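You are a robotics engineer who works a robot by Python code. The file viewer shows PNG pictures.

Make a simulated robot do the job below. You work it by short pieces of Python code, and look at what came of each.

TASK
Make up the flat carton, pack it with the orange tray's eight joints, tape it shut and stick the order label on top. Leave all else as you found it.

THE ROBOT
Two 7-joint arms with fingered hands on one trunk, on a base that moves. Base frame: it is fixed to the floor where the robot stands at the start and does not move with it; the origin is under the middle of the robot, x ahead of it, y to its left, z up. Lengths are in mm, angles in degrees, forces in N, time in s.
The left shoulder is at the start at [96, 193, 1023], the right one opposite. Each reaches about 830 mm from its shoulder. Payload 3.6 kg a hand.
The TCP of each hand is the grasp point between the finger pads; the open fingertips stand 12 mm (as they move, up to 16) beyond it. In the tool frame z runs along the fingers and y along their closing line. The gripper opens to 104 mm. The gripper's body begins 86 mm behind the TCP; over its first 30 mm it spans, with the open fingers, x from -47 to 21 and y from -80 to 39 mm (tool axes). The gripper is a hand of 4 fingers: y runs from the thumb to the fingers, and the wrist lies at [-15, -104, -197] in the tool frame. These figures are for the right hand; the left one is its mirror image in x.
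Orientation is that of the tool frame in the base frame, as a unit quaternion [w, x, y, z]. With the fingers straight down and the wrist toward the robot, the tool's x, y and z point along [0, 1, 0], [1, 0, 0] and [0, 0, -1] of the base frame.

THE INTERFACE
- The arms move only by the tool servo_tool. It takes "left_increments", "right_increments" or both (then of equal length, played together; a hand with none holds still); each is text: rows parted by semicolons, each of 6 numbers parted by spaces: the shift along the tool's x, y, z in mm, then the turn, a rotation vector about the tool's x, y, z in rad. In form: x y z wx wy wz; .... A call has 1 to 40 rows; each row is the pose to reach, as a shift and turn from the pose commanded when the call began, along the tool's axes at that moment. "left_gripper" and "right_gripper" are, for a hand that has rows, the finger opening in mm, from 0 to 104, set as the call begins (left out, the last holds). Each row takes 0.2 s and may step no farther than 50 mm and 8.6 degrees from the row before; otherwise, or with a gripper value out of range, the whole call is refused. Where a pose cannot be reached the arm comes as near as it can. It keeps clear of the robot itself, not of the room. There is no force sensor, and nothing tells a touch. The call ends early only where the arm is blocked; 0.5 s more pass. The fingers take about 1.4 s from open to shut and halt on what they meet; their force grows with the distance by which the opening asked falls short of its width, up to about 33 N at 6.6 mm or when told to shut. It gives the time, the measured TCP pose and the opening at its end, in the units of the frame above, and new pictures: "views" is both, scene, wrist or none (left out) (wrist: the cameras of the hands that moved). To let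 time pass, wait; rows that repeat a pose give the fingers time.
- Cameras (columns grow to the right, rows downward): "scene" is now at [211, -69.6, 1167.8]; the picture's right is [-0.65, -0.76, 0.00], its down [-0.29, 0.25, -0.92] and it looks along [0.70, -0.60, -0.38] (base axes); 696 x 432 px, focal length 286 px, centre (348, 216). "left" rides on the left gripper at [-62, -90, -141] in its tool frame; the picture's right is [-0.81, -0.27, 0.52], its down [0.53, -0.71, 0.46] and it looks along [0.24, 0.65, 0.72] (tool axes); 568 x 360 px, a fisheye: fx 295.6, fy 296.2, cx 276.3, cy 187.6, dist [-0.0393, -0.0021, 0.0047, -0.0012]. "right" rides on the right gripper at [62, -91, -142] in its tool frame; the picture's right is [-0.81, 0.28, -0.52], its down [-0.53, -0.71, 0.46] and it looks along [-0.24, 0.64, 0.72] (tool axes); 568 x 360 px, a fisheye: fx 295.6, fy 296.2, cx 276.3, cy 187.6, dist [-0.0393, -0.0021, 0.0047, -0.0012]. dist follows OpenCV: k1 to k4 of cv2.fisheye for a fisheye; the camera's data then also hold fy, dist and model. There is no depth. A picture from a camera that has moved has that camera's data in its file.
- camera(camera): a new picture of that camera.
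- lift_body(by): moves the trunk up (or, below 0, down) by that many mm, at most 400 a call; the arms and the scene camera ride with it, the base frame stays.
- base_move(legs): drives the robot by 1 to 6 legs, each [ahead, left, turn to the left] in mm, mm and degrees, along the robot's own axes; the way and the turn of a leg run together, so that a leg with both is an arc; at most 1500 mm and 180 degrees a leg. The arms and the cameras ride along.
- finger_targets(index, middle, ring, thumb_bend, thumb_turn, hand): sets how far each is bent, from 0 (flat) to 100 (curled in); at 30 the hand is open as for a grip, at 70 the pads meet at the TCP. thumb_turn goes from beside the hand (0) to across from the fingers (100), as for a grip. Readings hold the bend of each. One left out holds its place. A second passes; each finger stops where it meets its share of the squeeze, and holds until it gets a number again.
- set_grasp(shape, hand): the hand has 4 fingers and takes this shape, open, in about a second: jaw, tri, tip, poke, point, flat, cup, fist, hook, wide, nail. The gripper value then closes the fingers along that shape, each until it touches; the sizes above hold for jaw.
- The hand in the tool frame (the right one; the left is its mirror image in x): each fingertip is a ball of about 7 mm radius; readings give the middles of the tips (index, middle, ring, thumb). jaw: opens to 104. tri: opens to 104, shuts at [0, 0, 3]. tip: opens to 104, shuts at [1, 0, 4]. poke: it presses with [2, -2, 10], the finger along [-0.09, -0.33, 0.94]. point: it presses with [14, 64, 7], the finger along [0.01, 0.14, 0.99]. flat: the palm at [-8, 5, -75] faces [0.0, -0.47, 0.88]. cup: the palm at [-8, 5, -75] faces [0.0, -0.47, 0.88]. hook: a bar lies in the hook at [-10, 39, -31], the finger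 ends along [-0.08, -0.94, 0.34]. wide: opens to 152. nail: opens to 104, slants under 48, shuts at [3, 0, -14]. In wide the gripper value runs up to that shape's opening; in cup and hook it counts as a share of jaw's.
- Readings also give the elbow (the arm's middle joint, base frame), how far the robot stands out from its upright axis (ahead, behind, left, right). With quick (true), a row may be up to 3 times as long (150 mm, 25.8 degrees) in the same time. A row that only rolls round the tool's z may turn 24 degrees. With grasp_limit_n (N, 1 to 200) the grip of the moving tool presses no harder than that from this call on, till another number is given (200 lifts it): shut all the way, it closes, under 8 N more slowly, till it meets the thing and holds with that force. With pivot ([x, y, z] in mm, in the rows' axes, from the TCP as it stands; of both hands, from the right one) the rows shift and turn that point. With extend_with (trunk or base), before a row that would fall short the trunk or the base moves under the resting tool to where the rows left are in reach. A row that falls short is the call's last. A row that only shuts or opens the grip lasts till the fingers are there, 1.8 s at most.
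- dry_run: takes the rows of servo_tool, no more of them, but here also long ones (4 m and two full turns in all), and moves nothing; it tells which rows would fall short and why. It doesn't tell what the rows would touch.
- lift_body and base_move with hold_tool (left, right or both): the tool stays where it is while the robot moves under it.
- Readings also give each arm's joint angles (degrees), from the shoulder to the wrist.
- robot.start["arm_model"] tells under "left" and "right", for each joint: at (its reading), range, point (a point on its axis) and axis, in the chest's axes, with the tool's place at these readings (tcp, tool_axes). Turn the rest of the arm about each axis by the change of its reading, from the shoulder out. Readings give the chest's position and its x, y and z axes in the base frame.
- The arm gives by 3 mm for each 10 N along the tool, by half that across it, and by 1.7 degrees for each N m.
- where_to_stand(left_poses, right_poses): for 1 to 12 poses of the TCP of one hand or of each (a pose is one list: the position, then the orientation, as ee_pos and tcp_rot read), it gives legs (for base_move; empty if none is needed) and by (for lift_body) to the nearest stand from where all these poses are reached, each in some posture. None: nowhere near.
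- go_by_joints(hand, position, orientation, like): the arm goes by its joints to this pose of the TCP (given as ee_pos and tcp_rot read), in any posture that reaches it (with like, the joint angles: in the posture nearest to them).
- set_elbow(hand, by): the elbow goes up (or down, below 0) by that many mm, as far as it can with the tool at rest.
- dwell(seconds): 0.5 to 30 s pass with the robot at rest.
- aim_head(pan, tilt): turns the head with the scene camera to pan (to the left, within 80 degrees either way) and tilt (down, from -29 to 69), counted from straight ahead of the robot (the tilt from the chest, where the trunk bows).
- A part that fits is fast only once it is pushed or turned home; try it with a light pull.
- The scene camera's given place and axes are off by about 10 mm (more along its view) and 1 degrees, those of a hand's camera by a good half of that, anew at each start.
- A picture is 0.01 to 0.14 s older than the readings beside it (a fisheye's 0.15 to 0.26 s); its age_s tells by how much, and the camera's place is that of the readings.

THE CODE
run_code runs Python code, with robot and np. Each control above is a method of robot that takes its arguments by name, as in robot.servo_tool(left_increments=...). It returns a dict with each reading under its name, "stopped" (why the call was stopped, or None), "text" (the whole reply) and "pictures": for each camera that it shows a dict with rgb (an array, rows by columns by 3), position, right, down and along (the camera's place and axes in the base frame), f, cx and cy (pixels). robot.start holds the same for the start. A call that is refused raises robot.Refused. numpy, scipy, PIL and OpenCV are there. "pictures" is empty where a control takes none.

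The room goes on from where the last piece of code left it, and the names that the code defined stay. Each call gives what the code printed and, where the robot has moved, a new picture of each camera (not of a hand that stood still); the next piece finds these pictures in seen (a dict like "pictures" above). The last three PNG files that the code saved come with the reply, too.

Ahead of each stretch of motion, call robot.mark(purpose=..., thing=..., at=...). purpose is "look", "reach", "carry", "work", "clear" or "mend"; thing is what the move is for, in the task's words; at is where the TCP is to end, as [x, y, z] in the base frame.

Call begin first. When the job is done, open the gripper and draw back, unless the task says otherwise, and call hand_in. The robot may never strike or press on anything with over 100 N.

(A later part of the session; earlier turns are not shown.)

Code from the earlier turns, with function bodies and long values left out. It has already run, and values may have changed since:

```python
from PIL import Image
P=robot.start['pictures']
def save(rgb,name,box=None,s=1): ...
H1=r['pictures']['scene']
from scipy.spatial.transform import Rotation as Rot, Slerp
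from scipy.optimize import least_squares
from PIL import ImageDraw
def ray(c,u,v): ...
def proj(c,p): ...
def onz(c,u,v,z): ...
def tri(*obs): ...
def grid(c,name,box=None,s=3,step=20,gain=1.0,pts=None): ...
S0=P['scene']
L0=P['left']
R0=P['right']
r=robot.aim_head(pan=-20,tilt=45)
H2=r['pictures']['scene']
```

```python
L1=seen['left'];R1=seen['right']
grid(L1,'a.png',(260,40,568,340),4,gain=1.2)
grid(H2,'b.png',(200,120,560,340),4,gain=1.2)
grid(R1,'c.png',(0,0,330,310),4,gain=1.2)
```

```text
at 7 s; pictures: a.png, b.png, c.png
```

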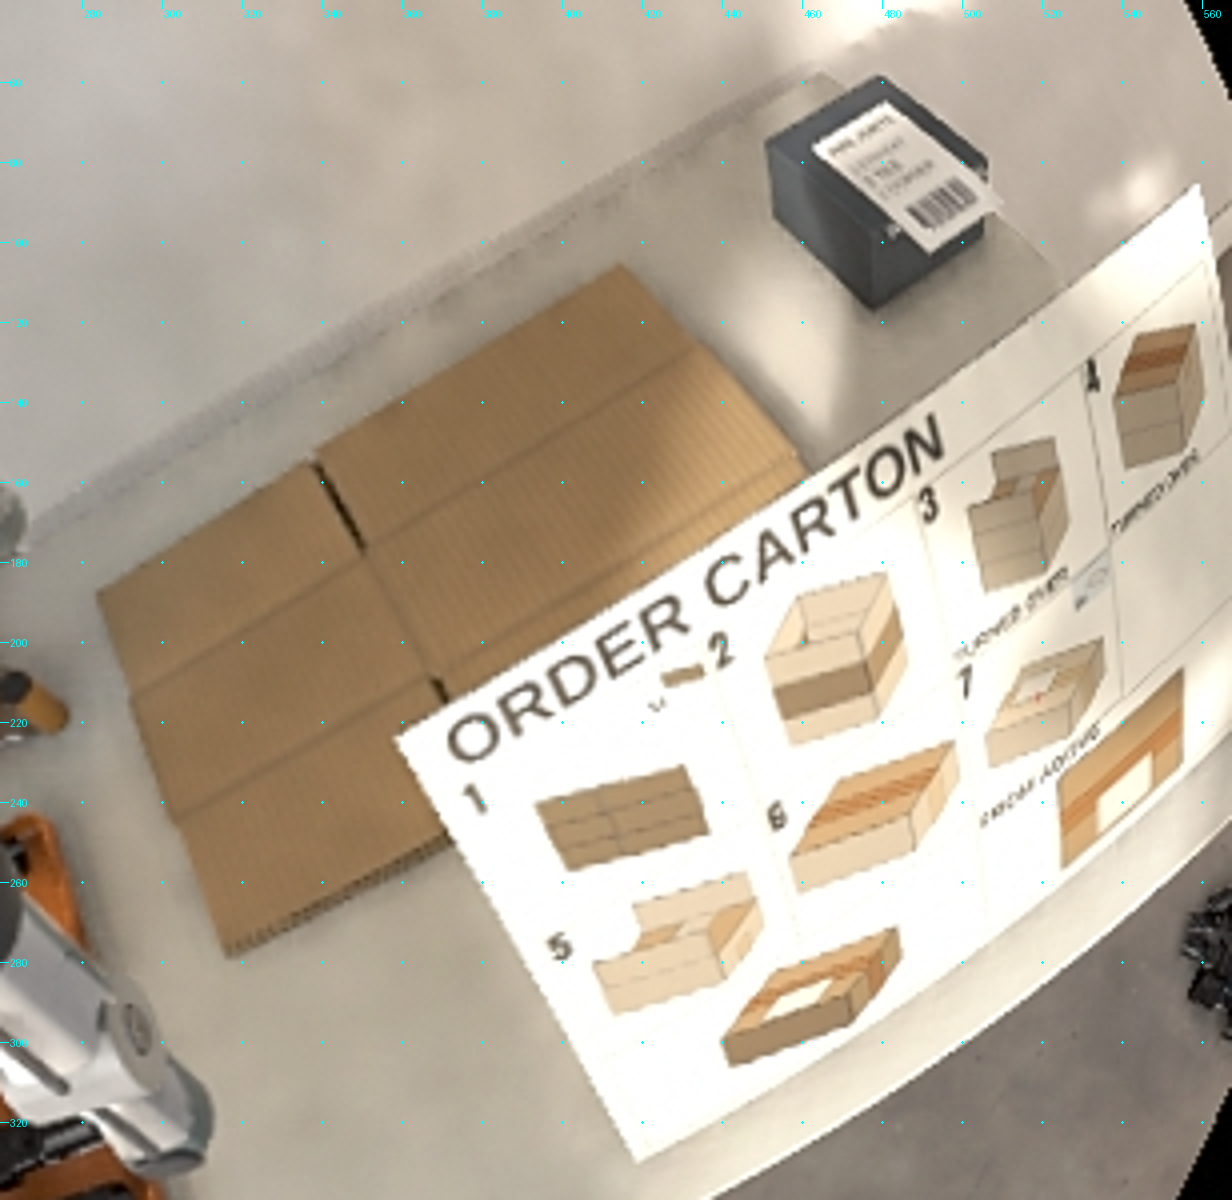

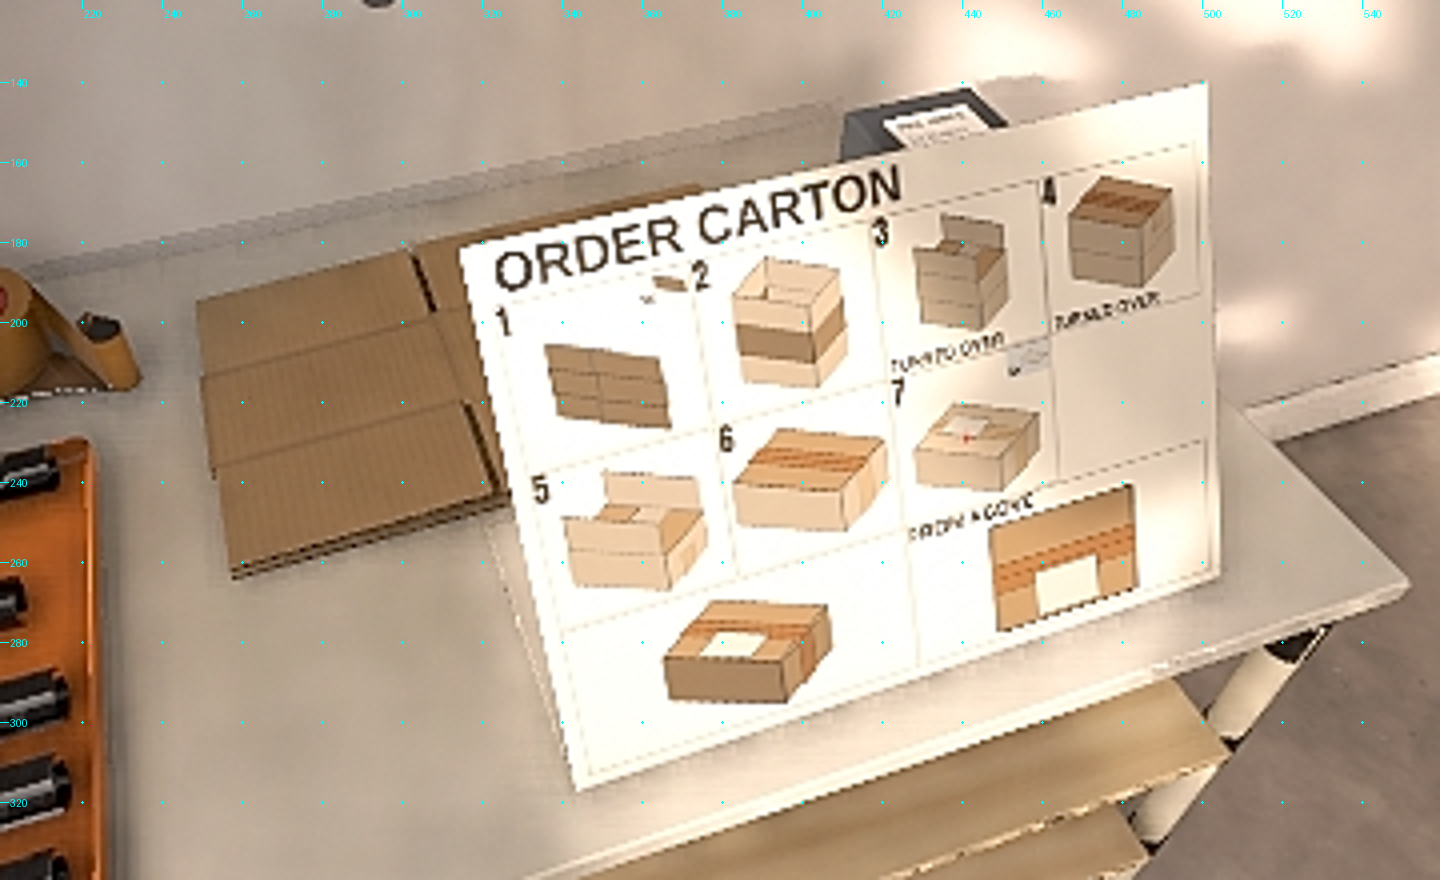

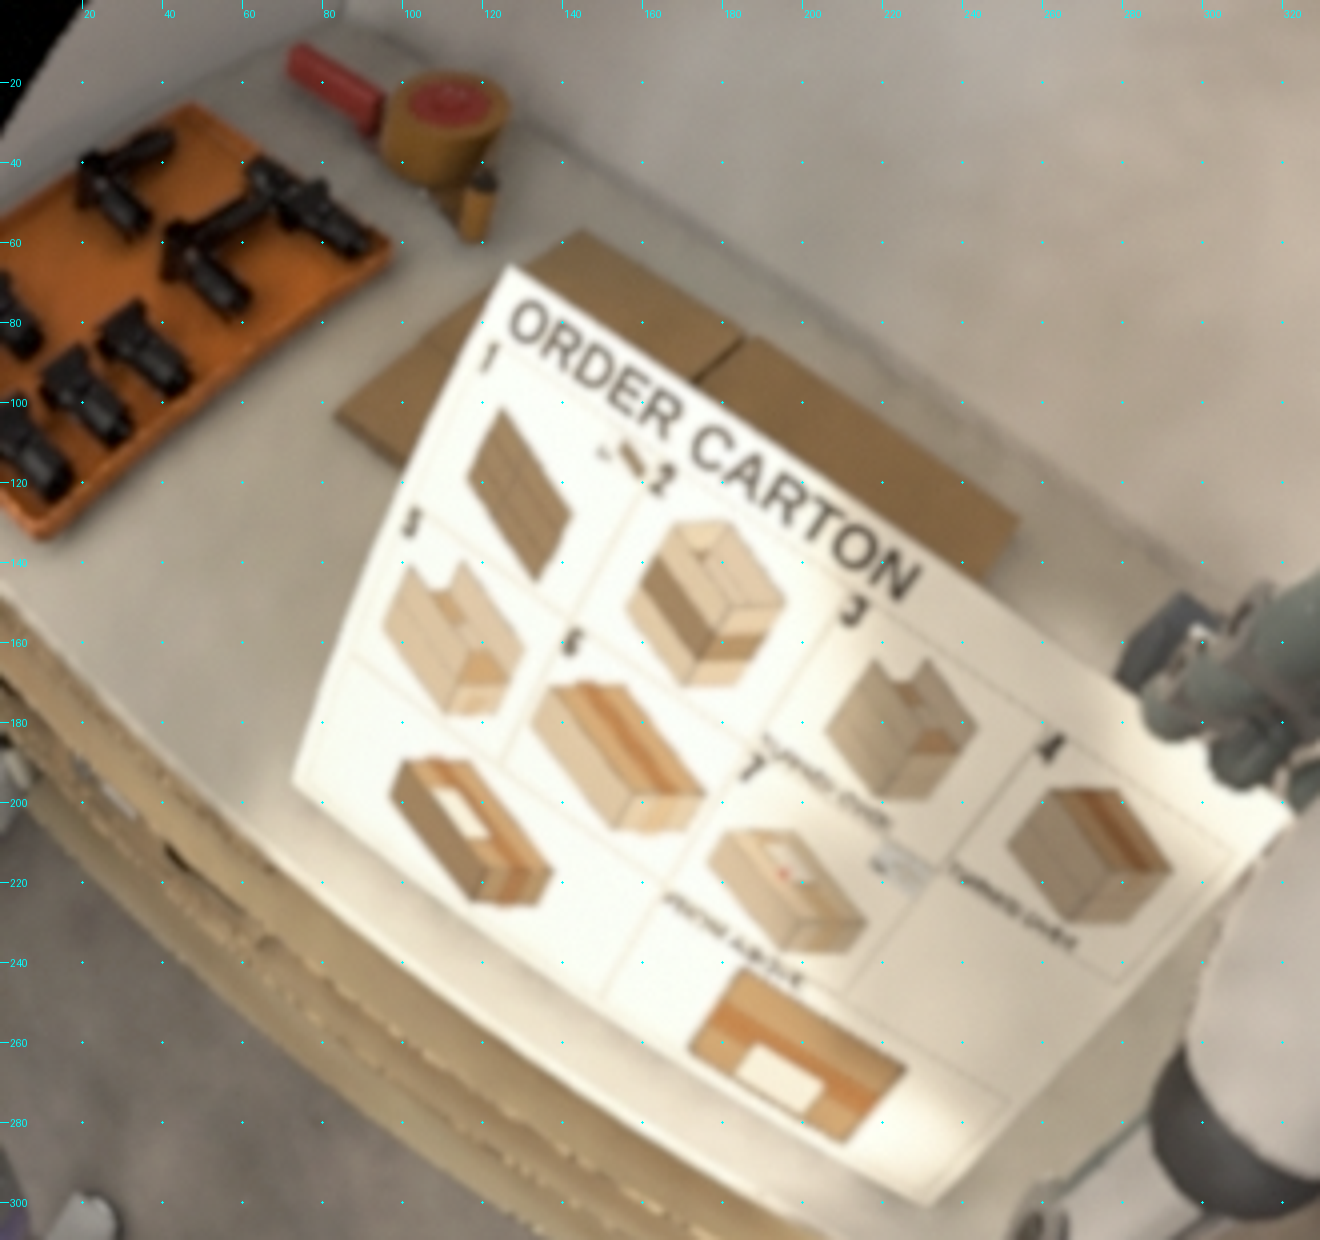

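```python
def quat2R(q): return Rot.from_quat([q[1],q[2],q[3],q[0]]).as_matrix()
def corr(c,x):
    M=np.array([c['right'],c['down'],c['along']]).T
    U,_,Vt=np.linalg.svd(M);M=U@Vt
    M2=M@Rot.from_rotvec(np.radians(x[3:6])).as_matrix()
    d=dict(c);d['position']=c['position']+M@x[:3];d['right'],d['down'],d['along']=M2.T
    return d
VIEWS={'S0':(S0,'scene'),'H1':(H1,'scene'),'H2':(H2,'scene'),'L0':(L0,'left'),'L1':(L1,'left'),'R0':(R0,'right'),'R1':(R1,'right')}
OBS={'L1':dict(nl=(315.75,277),fl=(283.5,188),fr=(414.5,105),sf=(350.5,176.5),sn=(368,209),TL=(358,223.75),TR=(559,85.5),BL=(418.75,330),p1a=(393.25,240.25),p1b=(437.5,247.75),fa=(555.25,206.25),fb=(524.75,257.25),dbr=(479.5,58.25),dbl=(450.75,75),lbl=(462.5,75.75),lbr=(481,64.75)),
'H2':dict(nl=(257.25,261.5),fl=(248.5,194.75),fr=(374.5,165.5),sf=(307.75,197.25),sn=(316.25,220.5),TL=(314.5,181.75),TR=(501.5,139.75),BL=(344,317.25),BR=(504.75,263.25),p1a=(335.5,205.25),p1b=(367.5,226.75),fa=(482.75,240.5),fb=(449,277.75),dbr=(442,141.25),dbl=(411,147.5),lbl=(420.25,150),lbr=(440.25,145.75)),
'R1':dict(nl=(82.75,103.25),fl=(144.75,56.75),fr=(254.5,129),TL=(126.75,65.25),BL=(72.25,194.75),BR=(232,301),p1a=(124.75,101),p1b=(133.5,145.5),fa=(226.5,266.75),fb=(171,261.25)),
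'S0':dict(TL=(176.5,212),TR=(422.75,157.25),BR=(476,308),p1a=(221.5,249.5),p1b=(284.25,281.5),fa=(444.25,279.25),fb=(422,344.25),nl=(73,422.5),fl=(83,308),sn=(204.5,317),sf=(192,290.5)),
'H1':dict(nl=(425.5,314.5),fl=(441.5,239),sn=(536.5,302.5),sf=(528.5,271)),
'L0':dict(TL=(250.75,91.5),BL=(407.25,327.75),p1a=(330.25,129.5),p1b=(427.75,158.5)),
'R0':dict(TR=(437.75,120.5),BL=(63.25,119.25),fa=(298.5,220.5),fb=(209.5,218),nl=(91,23.75))}
KNOWN=[]
CAL={k:np.zeros(6) for k in ['scene','left','right']}
def bundle(verbose=True):
    names=sorted({n for o in OBS.values() for n in o})
    p0=[tri(*[(VIEWS[v][0],*o[n]) for v,o in OBS.items() if n in o])[0] for n in names]
    ks=['scene','left','right']
    def res(x):
        out=[];cal={k:x[6*i:6*i+6] for i,k in enumerate(ks)}
        cs={v:corr(c,cal[k]) for v,(c,k) in VIEWS.items()}
        for v,o in OBS.items():
            for n,uv in o.items():
                i=names.index(n);out+=list((proj(cs[v],x[18+3*i:21+3*i])-uv)/0.6)
        for v,p,uv,s in KNOWN: out+=list((proj(cs[v],p)-uv)/s)
        out+=list(cal['scene']/[8,8,12,.8,.8,.8])+list(cal['left']/[4,4,6,.5,.5,.5])+list(cal['right']/[4,4,6,.5,.5,.5])
        return np.array(out)
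    s=least_squares(res,np.r_[np.zeros(18),np.ravel(p0)],loss='soft_l1')
    for i,k in enumerate(ks): CAL[k]=s.x[6*i:6*i+6]
    pts={n:s.x[18+3*i:21+3*i] for i,n in enumerate(names)}
    if verbose:
        print({k:np.round(v,2).tolist() for k,v in CAL.items()},'rms',np.sqrt(np.mean(s.fun**2)),'max',abs(s.fun).max())
        for n in names: print(n,pts[n])
    return pts
PT=bundle()
def C(c,k): return corr(c,CAL[k])
def tipsw(r,h): 
    R=quat2R(r[h+'_tcp_rot']); return [np.array(r[h+'_ee_pos'])+R@np.array(t) for t in r[h+'_fingertips']]
grid(C(H1,'scene'),'a.png',(500,180,660,360),5,pts=tipsw(robot.start,'left'))
grid(C(H2,'scene'),'b.png',(200,0,696,160),3,pts=tipsw(r,'left')+tipsw(r,'right'))
grid(C(L1,'left'),'c.png',(180,120,340,350),4,pts=tipsw(r,'left'))
```

```text
{'scene': [-8.72, -2.23, -2.69, 0.11, -0.68, 1.12], 'left': [0.49, 2.96, -11.52, -0.16, 0.49, -0.31], 'right': [-3.07, -1.71, -10.49, -0.02, 0.11, -0.01]} rms 0.6167115791834814 max 2.9337857923234387
BL [ 405.1 -101.6  802.2]
BR [ 395.1 -524.4  797.1]
TL [ 557.4 -105.9 1061.1]
TR [ 543.3 -528.  1062.2]
dbl [ 851.8 -504.5  874.1]
dbr [ 845.4 -620.1  874.9]
fa [ 433.5 -463.2  870.3]
fb [ 403.5 -365.3  809.8]
fl [900.8  46.6 801.9]
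fr [ 889.1 -388.9  807.7]
lbl [ 831.3 -529.5  870.5]
lbr [ 825.6 -602.4  872.9]
nl [623.3  55.4 800.5]
p1a [ 528.4 -136.1 1015.5]
p1b [ 496.4 -191.6  962.4]
sf [ 807.7 -128.8  807.8]
sn [ 702.9 -124.3  809.8]
at 7 s; pictures: a.png, b.png, c.png
```

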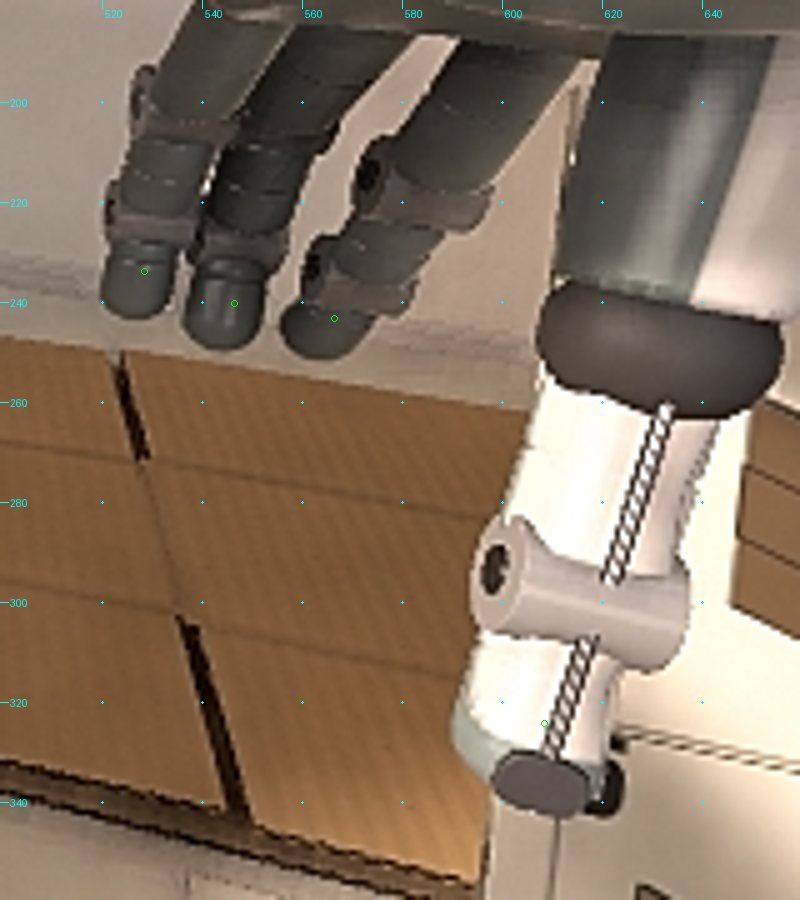

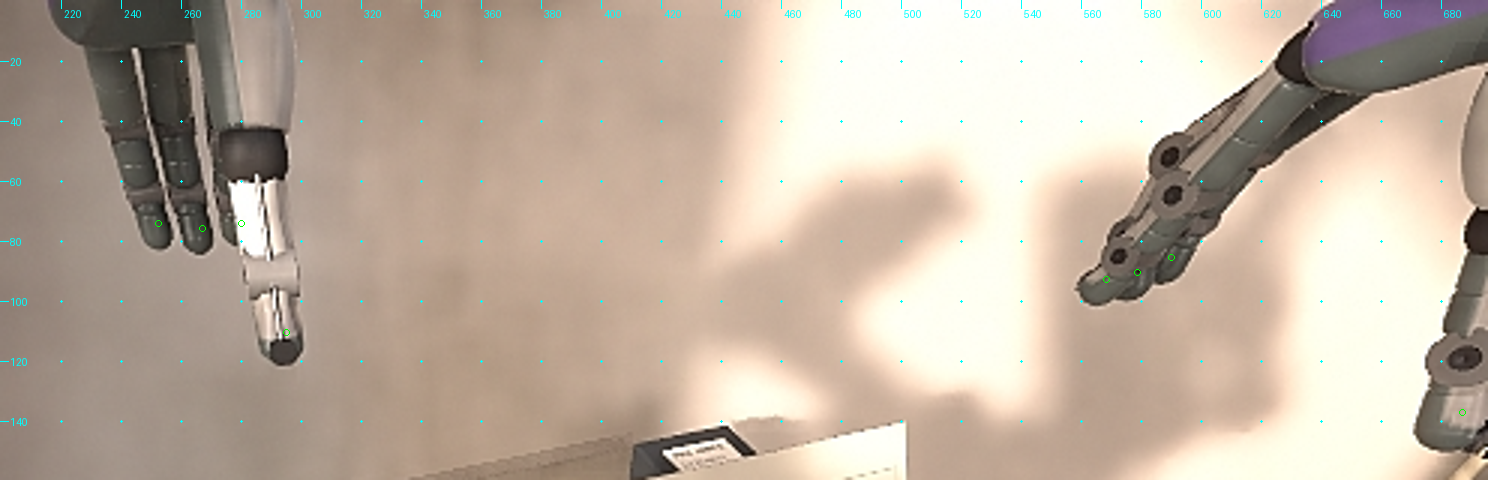

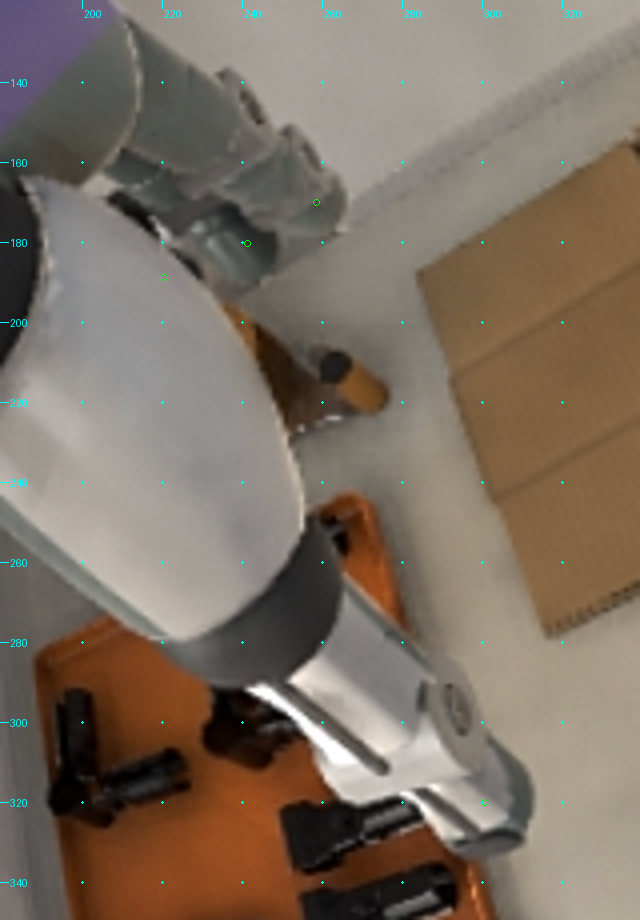

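```python
grid(H1,'a.png',(300,195,430,265),10,step=10,gain=1.4)
grid(H2,'b.png',(105,175,245,240),10,step=10,gain=1.4)
grid(H2,'c.png',(20,200,260,432),5,gain=1.8)
h2=C(H2,'scene');h1=C(H1,'scene')
for n,uv in dict(tableFR=(551,265),tableFmid=(340,338),tableBL=(105,211),tableBR=(410,147),trayFR=(226,358),trayFL=(49,408),trayBR=(222,230),trayBL=(100,258),tblL=(25,432)).items():
    print(n,onz(h2,*uv,797),onz(h2,*uv,815))
print(onz(h1,540,365,797),onz(h1,538,355,797),onz(h1,592,367,797))
```

```text
tableFR [ 350.4 -627.6  797. ] [ 343.7 -609.4  815. ]
tableFmid [367.1 -79.2 797. ] [360.  -77.5 815. ]
tableBL [995.1 473.1 797. ] [969.1 458.2 815. ]
tableBR [ 963.1 -573.7  797. ] [ 938.  -557.1  815. ]
trayFR [410.8 146.5 797. ] [402.3 141.4 815. ]
trayFL [435.9 453.5 797. ] [426.7 439.2 815. ]
trayBR [776.8 135.6 797. ] [757.3 130.8 815. ]
trayBL [791.4 445.1 797. ] [771.5 431.  815. ]
tblL [408.6 480.4 797. ] [400.3 465.3 815. ]
[ 579.4 -108.2  797. ] [ 597.2 -109.2  797. ] [ 599.3 -175.5  797. ]
at 7 s; pictures: a.png, b.png, c.png
```

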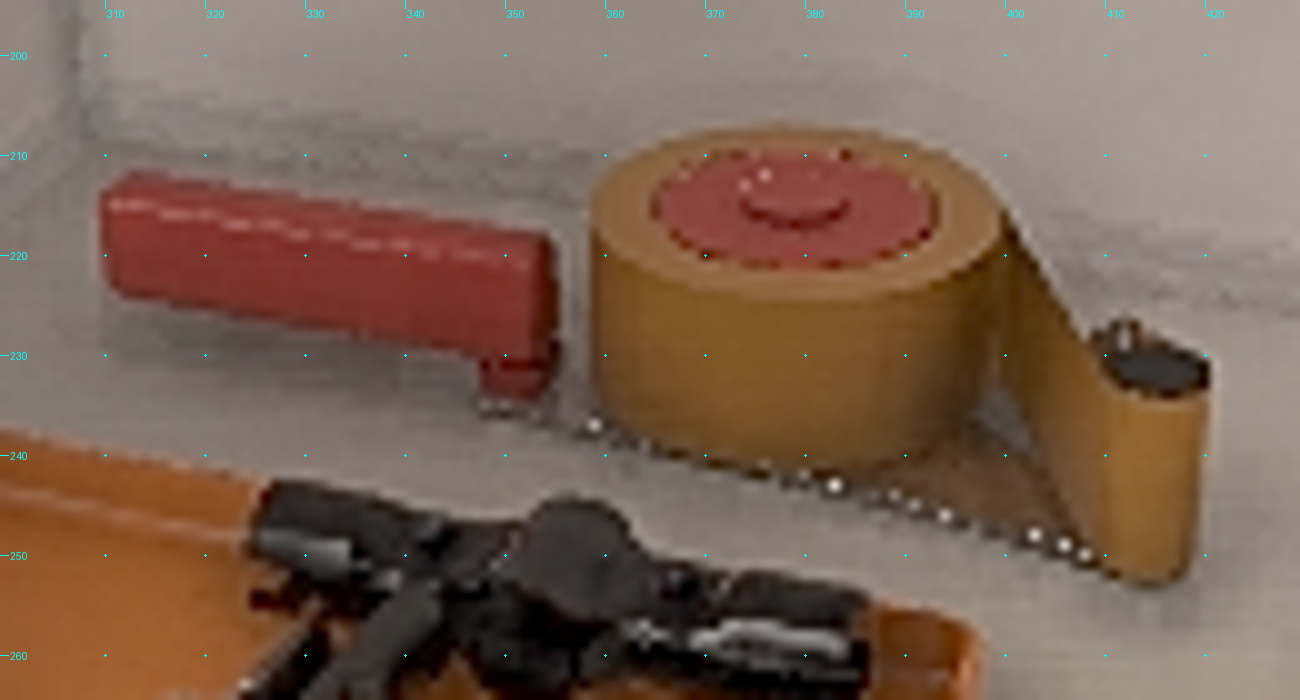

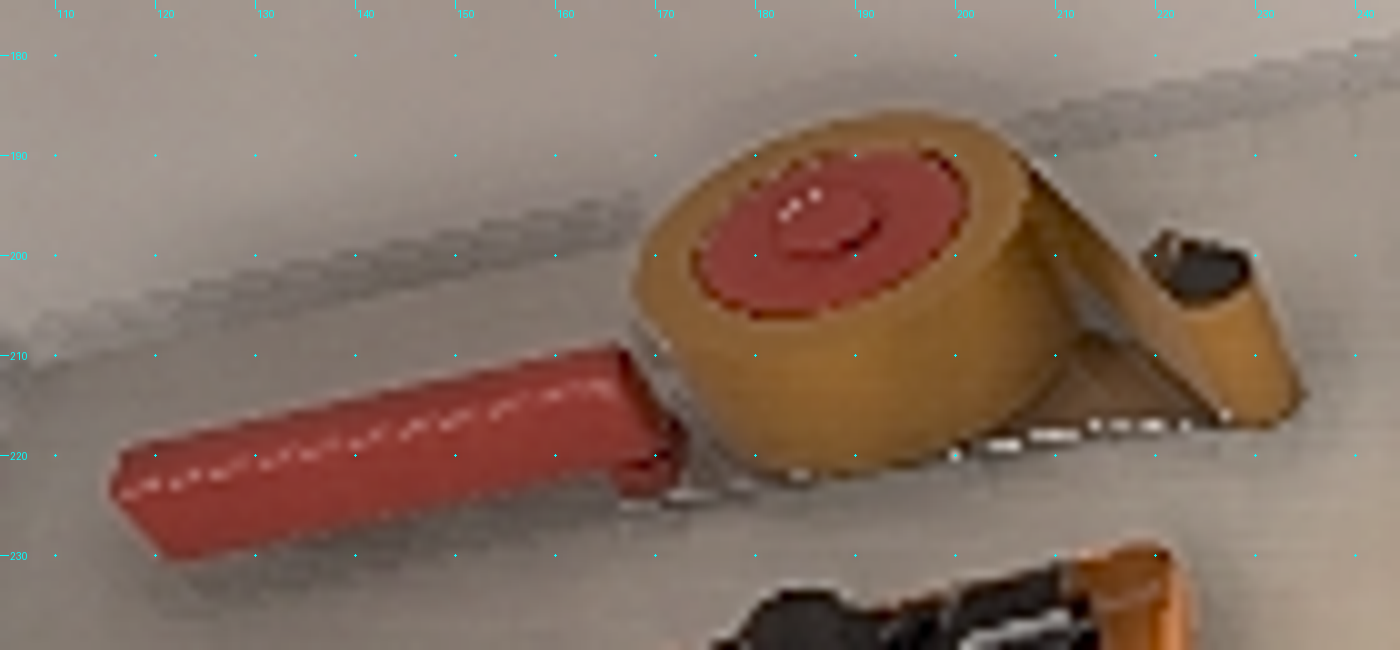

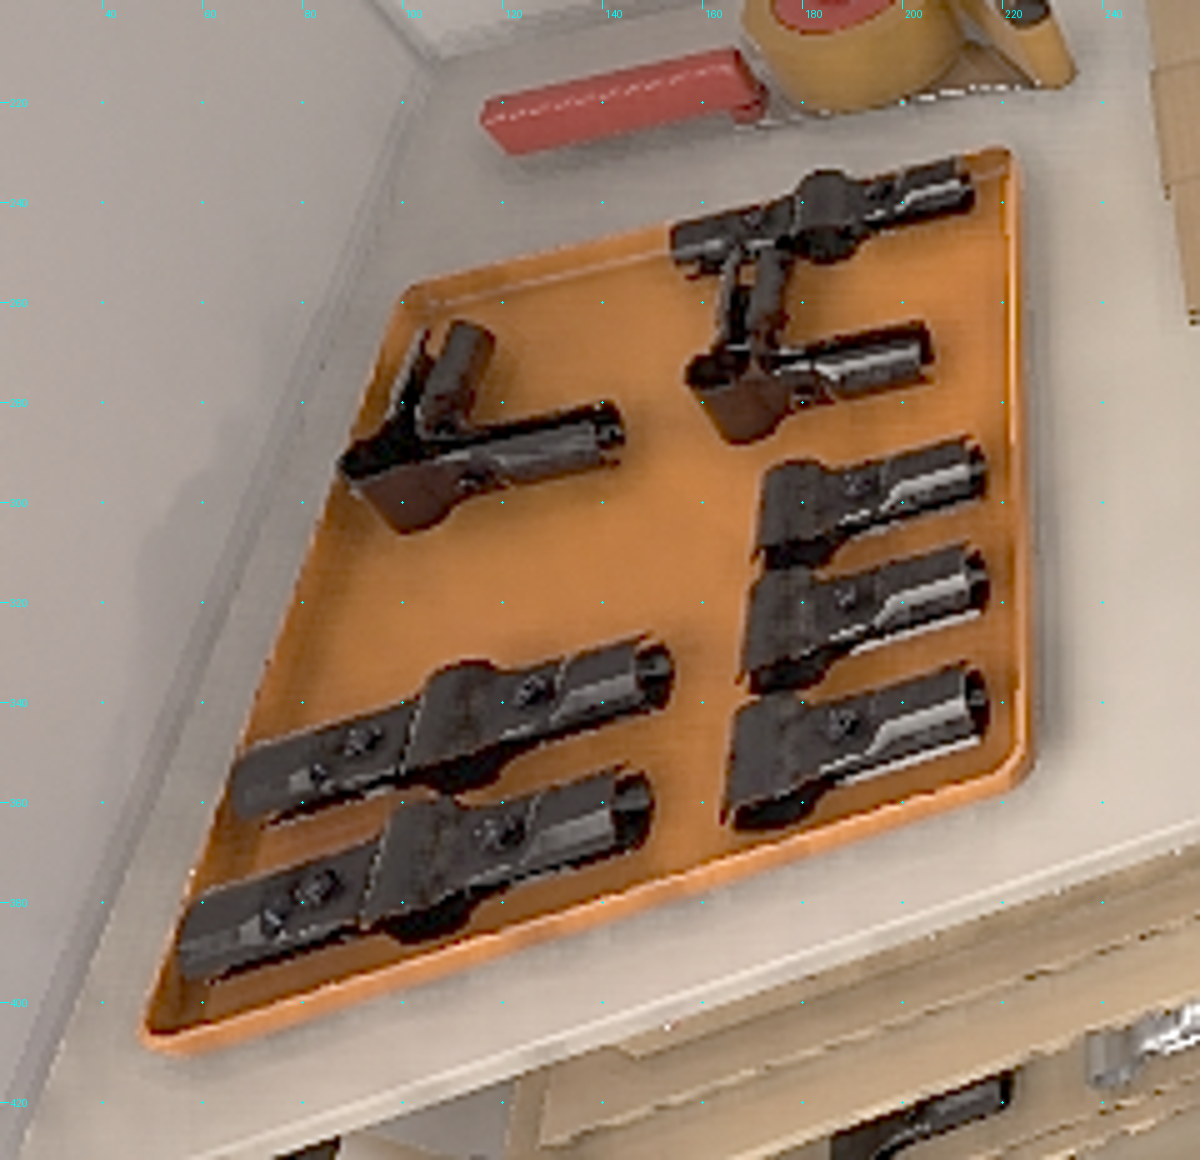

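```python
r1=C(R1,'right');l1=C(L1,'left');s0=C(S0,'scene');r0=C(R0,'right')
print('roller top',tri((h1,415,231.3),(h2,224.3,201.5),(l1,263,211),(r1,120.5,44.5),(s0,22,323)))
print('roller bot',tri((h1,414,250.5),(h2,230,214),(l1,273,219)))
print('hub top',tri((h1,379,213.5),(h2,187,196.5),(r1,112,23.5)))
print('handle end top near',tri((h1,309.7,215),(h2,115.8,223.5)))
print('handle front top near',tri((h1,353,221),(h2,166,213.3)))
print('handle end top far',onz(h1,312.3,211.7,838),onz(h2,116.5,220,838))
print('blade',tri((h1,412,226.5),(h2,221,197.7)))
print('feet',onz(r1,22,300,30),onz(r1,60,335,20),onz(r0,40,285,40),onz(r0,52,330,20))
save(R1['rgb'],'a.png',(0,130,200,360),5)
AM=robot.start['arm_model']
def fk(h,q):
    m=AM[h];T=np.eye(4);pts=[]
    for i in range(7):
        p=np.array(m['point'][i]);a=np.array(m['axis'][i]);a=a/np.linalg.norm(a)
        pts.append(T[:3,:3]@p+T[:3,3])
        t=np.radians(q[i]-m['at'][i]);K=np.array([[0,-a[2],a[1]],[a[2],0,-a[0]],[-a[1],a[0],0]])
        R=np.eye(3)+np.sin(t)*K+(1-np.cos(t))*K@K
        Ti=np.eye(4);Ti[:3,:3]=R;Ti[:3,3]=p-R@p;T=T@Ti
    return T[:3,:3]@np.array(m['tcp'])+T[:3,3],T[:3,:3]@np.array(m['tool_axes']).T,pts
def chest(r): return np.array(r['chest position']),np.array(r['chest axes']).T
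for h in ['left','right']:
    p,R,pts=fk(h,r[h+'_joint angles']);cp,cR=chest(r)
    print(h,cp+cR@p,r[h+'_ee_pos'],[cp+cR@x for x in pts])
    print(np.linalg.norm(pts[3]-pts[1]),np.linalg.norm(pts[5]-pts[3]))
import inspect
print([m for m in dir(robot) if not m.startswith('_')])
```

```text
roller top (array([832.7, 107.8, 850. ]), [1.0, 1.5, 1.7, 1.8, 0.4])
roller bot (array([830.1, 106.8, 800.1]), [1.9, 2.3, 0.5])
hub top (array([896.3, 210.6, 853.2]), [0.4, 1.4, 1.1])
handle end top near (array([873.8, 404. , 832.5]), [0.4, 0.4])
handle front top near (array([851. , 267.6, 844.2]), [0.4, 0.4])
handle end top far [885.4 401.7 838. ] [881.5 400.2 838. ]
blade (array([857.8, 117.9, 847.9]), [0.0, 0.0])
feet [ 81.8 113.5  30. ] [  58. -116.   20.] [203.1  -7.9  40. ] [  85.1 -121.6   20. ]
left [ 478.4  -68.5 1266.7] [479.3, -68.7, 1266.9] [array([  30.9,  125. , 1278.6]), array([  30.9,  193. , 1278.6]), array([ 116.2,  210.7, 1312.8]), array([ 318.8,  223.7, 1398.5]), array([ 354.6,  138.4, 1426.7]), array([ 374.2,  -52.8, 1463.9]), array([ 407.3,  -53. , 1420. ])]
313.3504285645438 289.5011877203862
right [ 302.6 -389.4 1257.6] [303.2, -388.8, 1257.7] [array([  30.9, -124.2, 1278.6]), array([  30.9, -192.2, 1278.6]), array([  33.5, -282.6, 1254.5]), array([  56.6, -499.2, 1221.2]), array([ 109.5, -486.8, 1301.2]), array([ 199. , -405.3, 1455.2]), array([ 231.9, -405. , 1411.1])]
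313.352570135198 289.4929884037496
['Refused', 'start']
at 7 s; pictures: a.png
```

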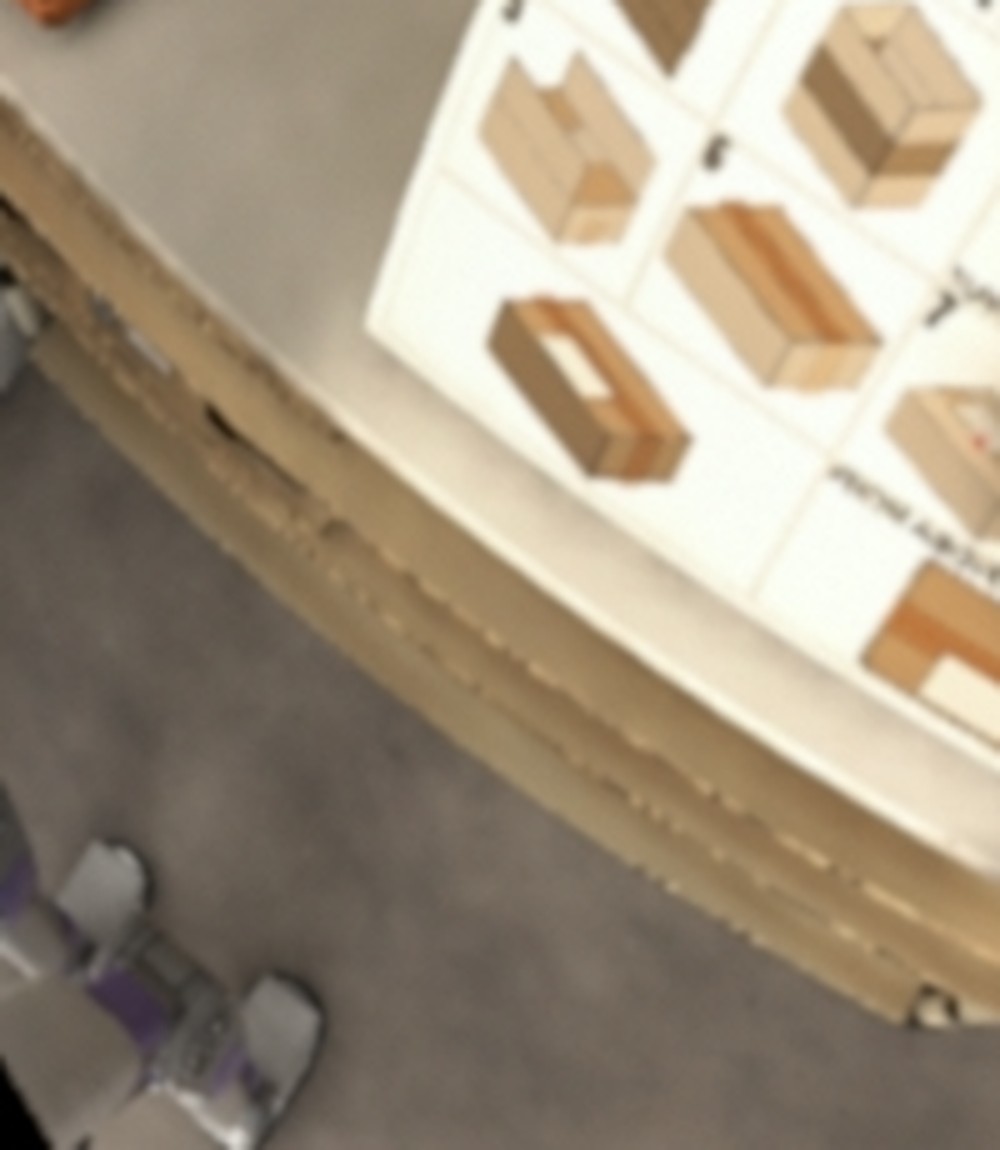

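```python
robot.mark(purpose="look",thing="room between my knees and the bench")
r=robot.aim_head(pan=0,tilt=69)
H3=r['pictures']['scene'];h3=C(H3,'scene')
print(H3['position'],H3['along']*100)
grid(H3,'a.png',None,2,step=40,gain=1.4)
save(R0['rgb'],'b.png',(0,200,200,360),5)
```

```text
[ 102.3    0.  1359.8] [ 36.3   0.  -93.2]
at 8 s; pictures: scene, a.png, b.png
```

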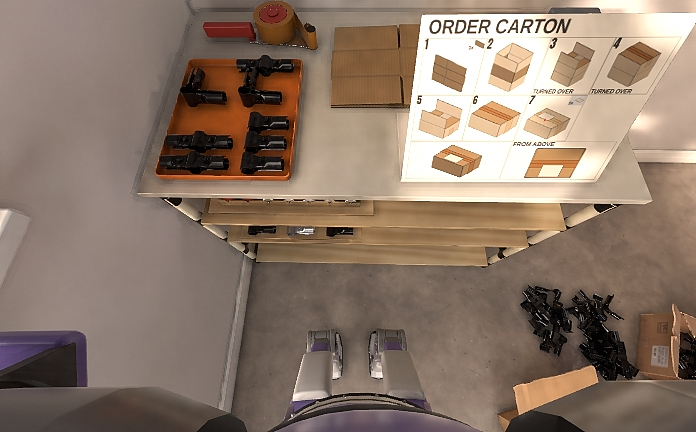

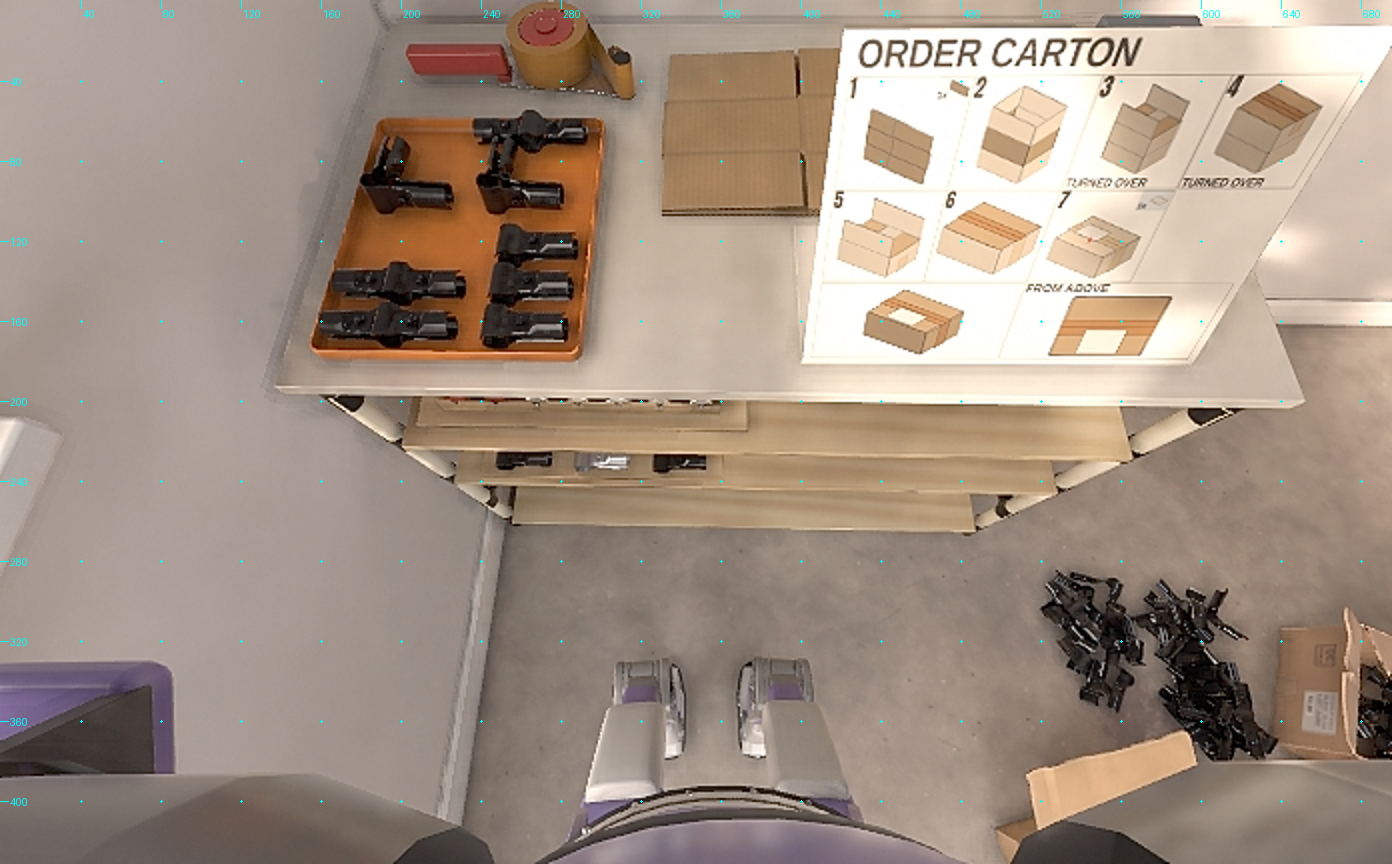

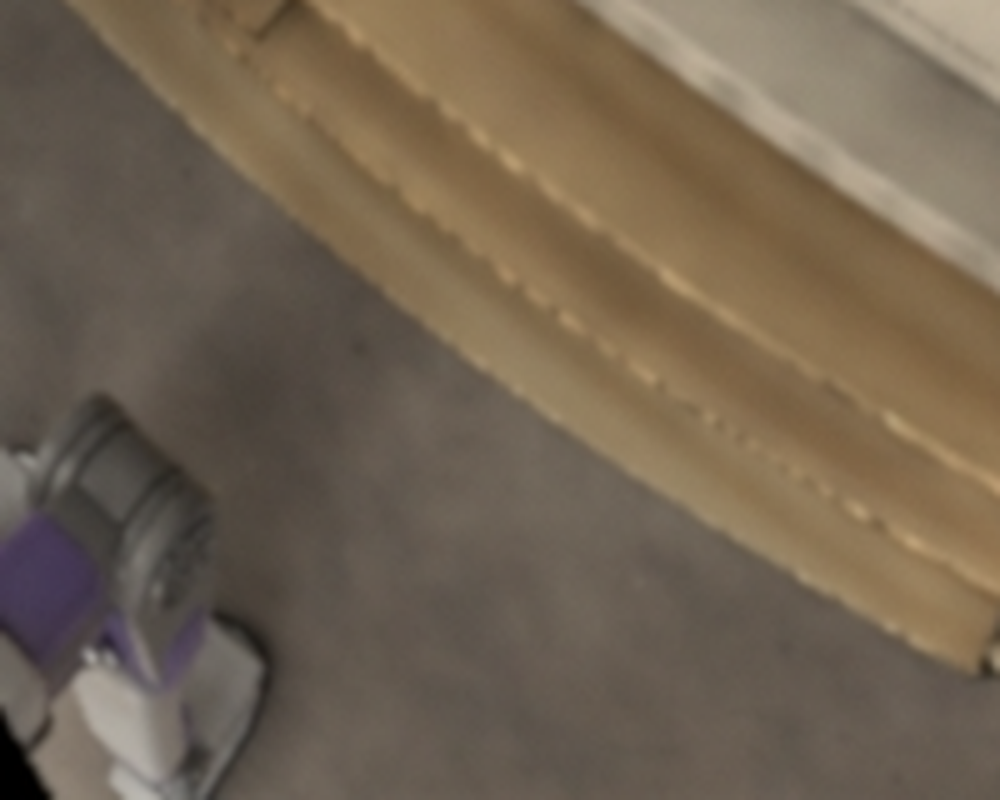

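```python
robot.mark(purpose="look",thing="the left wall and the shelf over the bench")
r=robot.aim_head(pan=50,tilt=25)
H4=r['pictures']['scene'];h4=C(H4,'scene')
grid(H4,'a.png',None,2,step=40,gain=1.2)
print('knee0',[onz(r0,20,279,z) for z in (350,400,450)])
```

```text
knee0 [array([179.5, -36. , 350. ]), array([181.2, -53.8, 400. ]), array([182.9, -71.5, 450. ])]
at 10 s; pictures: scene, a.png
```

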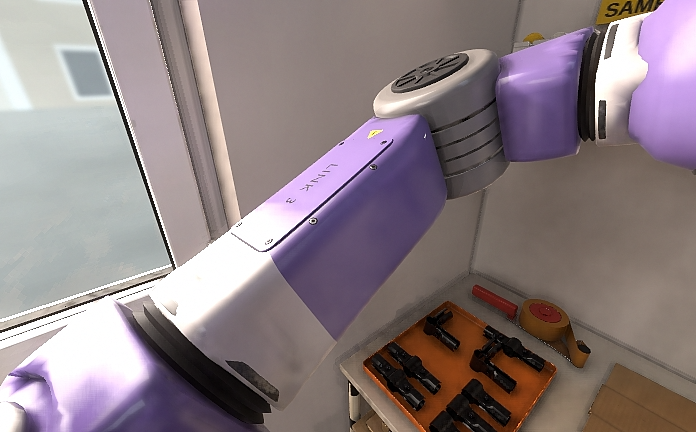

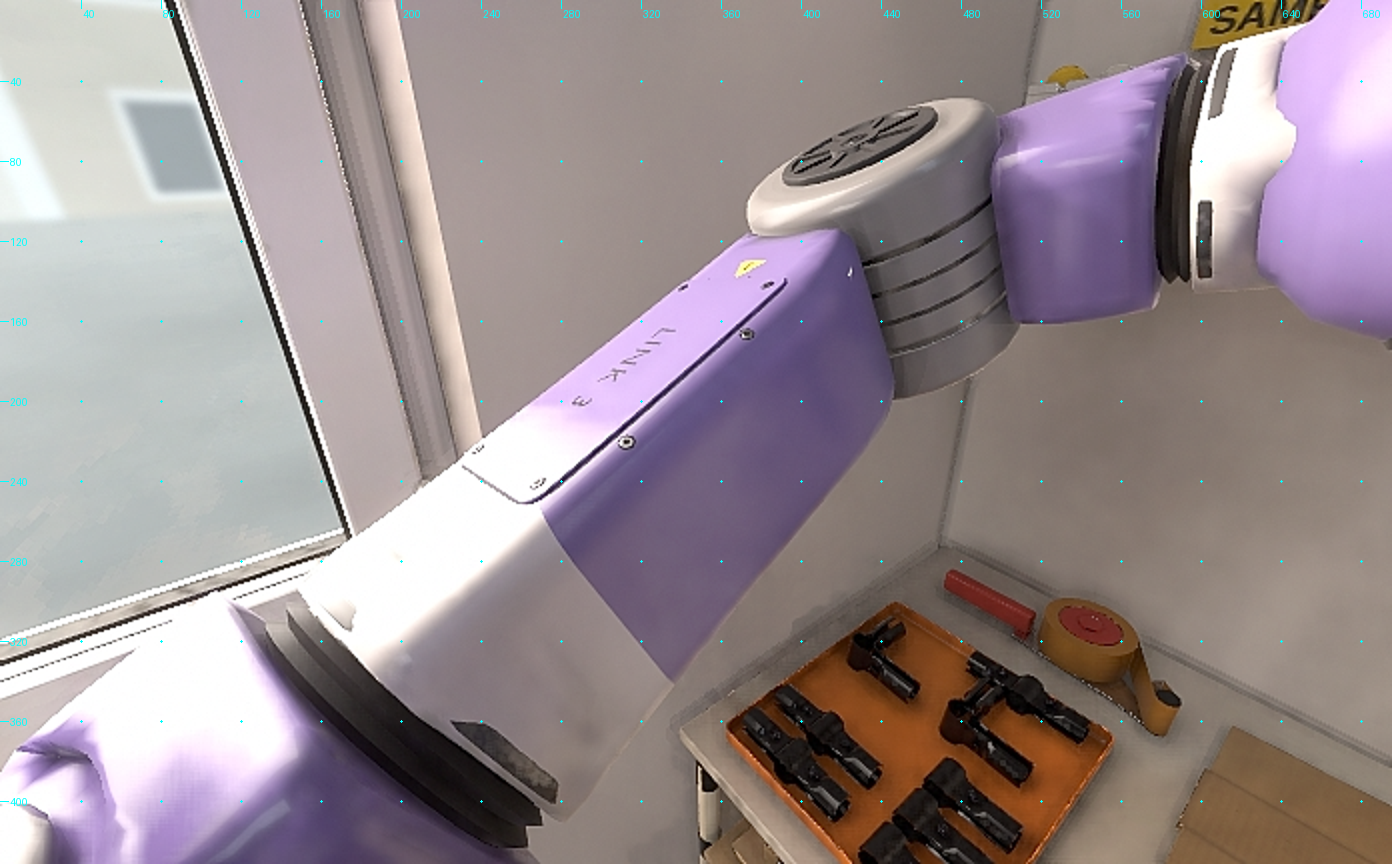

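```python
def onplane(c,u,v,p0,n):
    o,d=ray(c,u,v);n=np.array(n,float);return o+d*((np.array(p0)-o)@n)/(d@n)
print('corner',tri((h4,471,272),(h2,106,211),(h3,193,13)))
print('bracket tip H2',onplane(h2,36,22,[985,0,0],[1,-.028,0]),'S0',onplane(s0,240,48,[985,0,0],[1,-.028,0]),onplane(s0,240,0,[985,0,0],[1,-.028,0]))
for z in (1380,1420,1460): print(z,onz(l1,35,130,z),onz(l1,130,0,z))
print('l1 bracket',onplane(l1,84,131,[985,0,0],[1,-.028,0]))
print('sill',onplane(h3,30,218,[0,450,0],[0,1,0]),onplane(h3,10,209,[0,490,0],[0,1,0]),onplane(h4,0,345,[0,490,0],[0,1,0]))
print('table',onz(h3,137,193,797),onz(h3,652,200,797),onz(h4,340,365,797))
print('shelves',[onz(h3,564,230,z) for z in (550,600)],onz(h3,485,266,120))
save(H2['rgb'],'a.png',(0,0,120,80),5)
```

```text
corner (array([983.5, 466.1, 800.5]), [1.4, 3.2, 2.7])
bracket tip H2 [ 994.3  332.2 1278.3] S0 [ 974.5 -376.2 1287. ] [ 974.  -392.4 1383.5]
1380 [1665.3 1009.6 1380. ] [13786.5  2943.   1380. ]
1420 [ 190.1 -300.1 1420. ] [-1597.7  -585.3  1420. ]
1460 [-1285.  -1609.9  1460. ] [-16981.8  -4113.7   1460. ]
l1 bracket [ 994.   322.6 1281.1]
sill [ 250.2  450.  1004. ] [266.4 490.  999.4] [ -44.7  490.  1188.8]
table [389.9 484.9 797. ] [ 348.4 -630.9  797. ] [389.3 482.5 797. ]
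shelves [array([ 364.4, -617.6,  550. ]), array([ 348.4, -579.1,  600. ])] [ 345.9 -565.   120. ]
at 10 s; pictures: a.png
```

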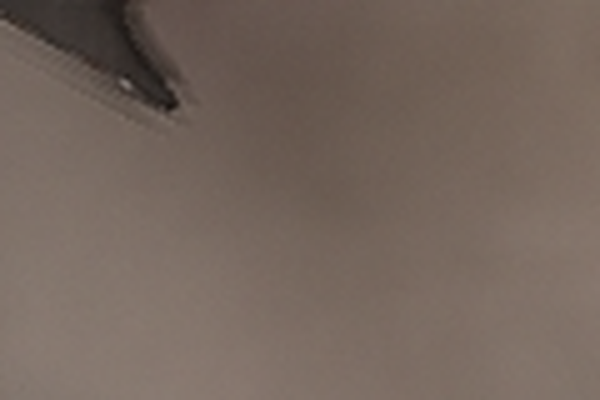

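```python
robot.mark(purpose="reach",thing="flat carton's folded edges",at=[750,-390,805])
r=robot.set_grasp(shape='flat',hand='left')
r=robot.set_grasp(shape='flat',hand='right')
r=robot.aim_head(pan=-15,tilt=45)
print(r['text'])
```

```text
time_s: 13.2
left_ee_pos: [479.2, -68.7, 1267.3]
left_tcp_rot: [0.0, 0.707, 0.707, -0.001]
left_grip_width: 0.1
left_shape: flat
left_bend: [1.0, 0.0, 0.0, 70.0, 0.0]
left_fingertips: [[-11.5, 94.1, -20.6], [10.7, 106.0, -19.9], [33.2, 98.5, -24.5], [-41.3, 55.4, -47.3]]
left_joint angles: [127.1, 10.9, -82.0, 91.4, -104.7, 95.1, -101.2]
left_elbow: [322.3, 223.8, 1400.4]
right_ee_pos: [303.1, -388.8, 1258.0]
right_tcp_rot: [-0.002, 0.706, 0.708, 0.0]
right_grip_width: 0.2
right_shape: flat
right_bend: [1.0, 0.0, 0.0, 70.0, 0.0]
right_fingertips: [[10.9, 93.2, -21.4], [-11.1, 105.9, -19.8], [-32.9, 98.0, -24.2], [39.3, 57.2, -46.6]]
right_joint angles: [21.3, 75.0, 48.1, 126.3, 89.4, -110.8, 26.7]
right_elbow: [55.0, -500.9, 1219.8]
trunk travel left (down, up): [-500.0, 36.0]
robot x, y, heading: [-1.2, -1.4, -0.1]
stands out: [596.0, 260.0, 283.0, 568.0]
chest position: [11.5, 0.4, 1283.8]
chest axes: [[0.9653, 0.0, -0.2611], [0.0, 1.0, 0.0], [0.2611, 0.0, 0.9653]]
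head pan, tilt: [-15.0, 45.1]
at 13 s; pictures: scene, right, left
```

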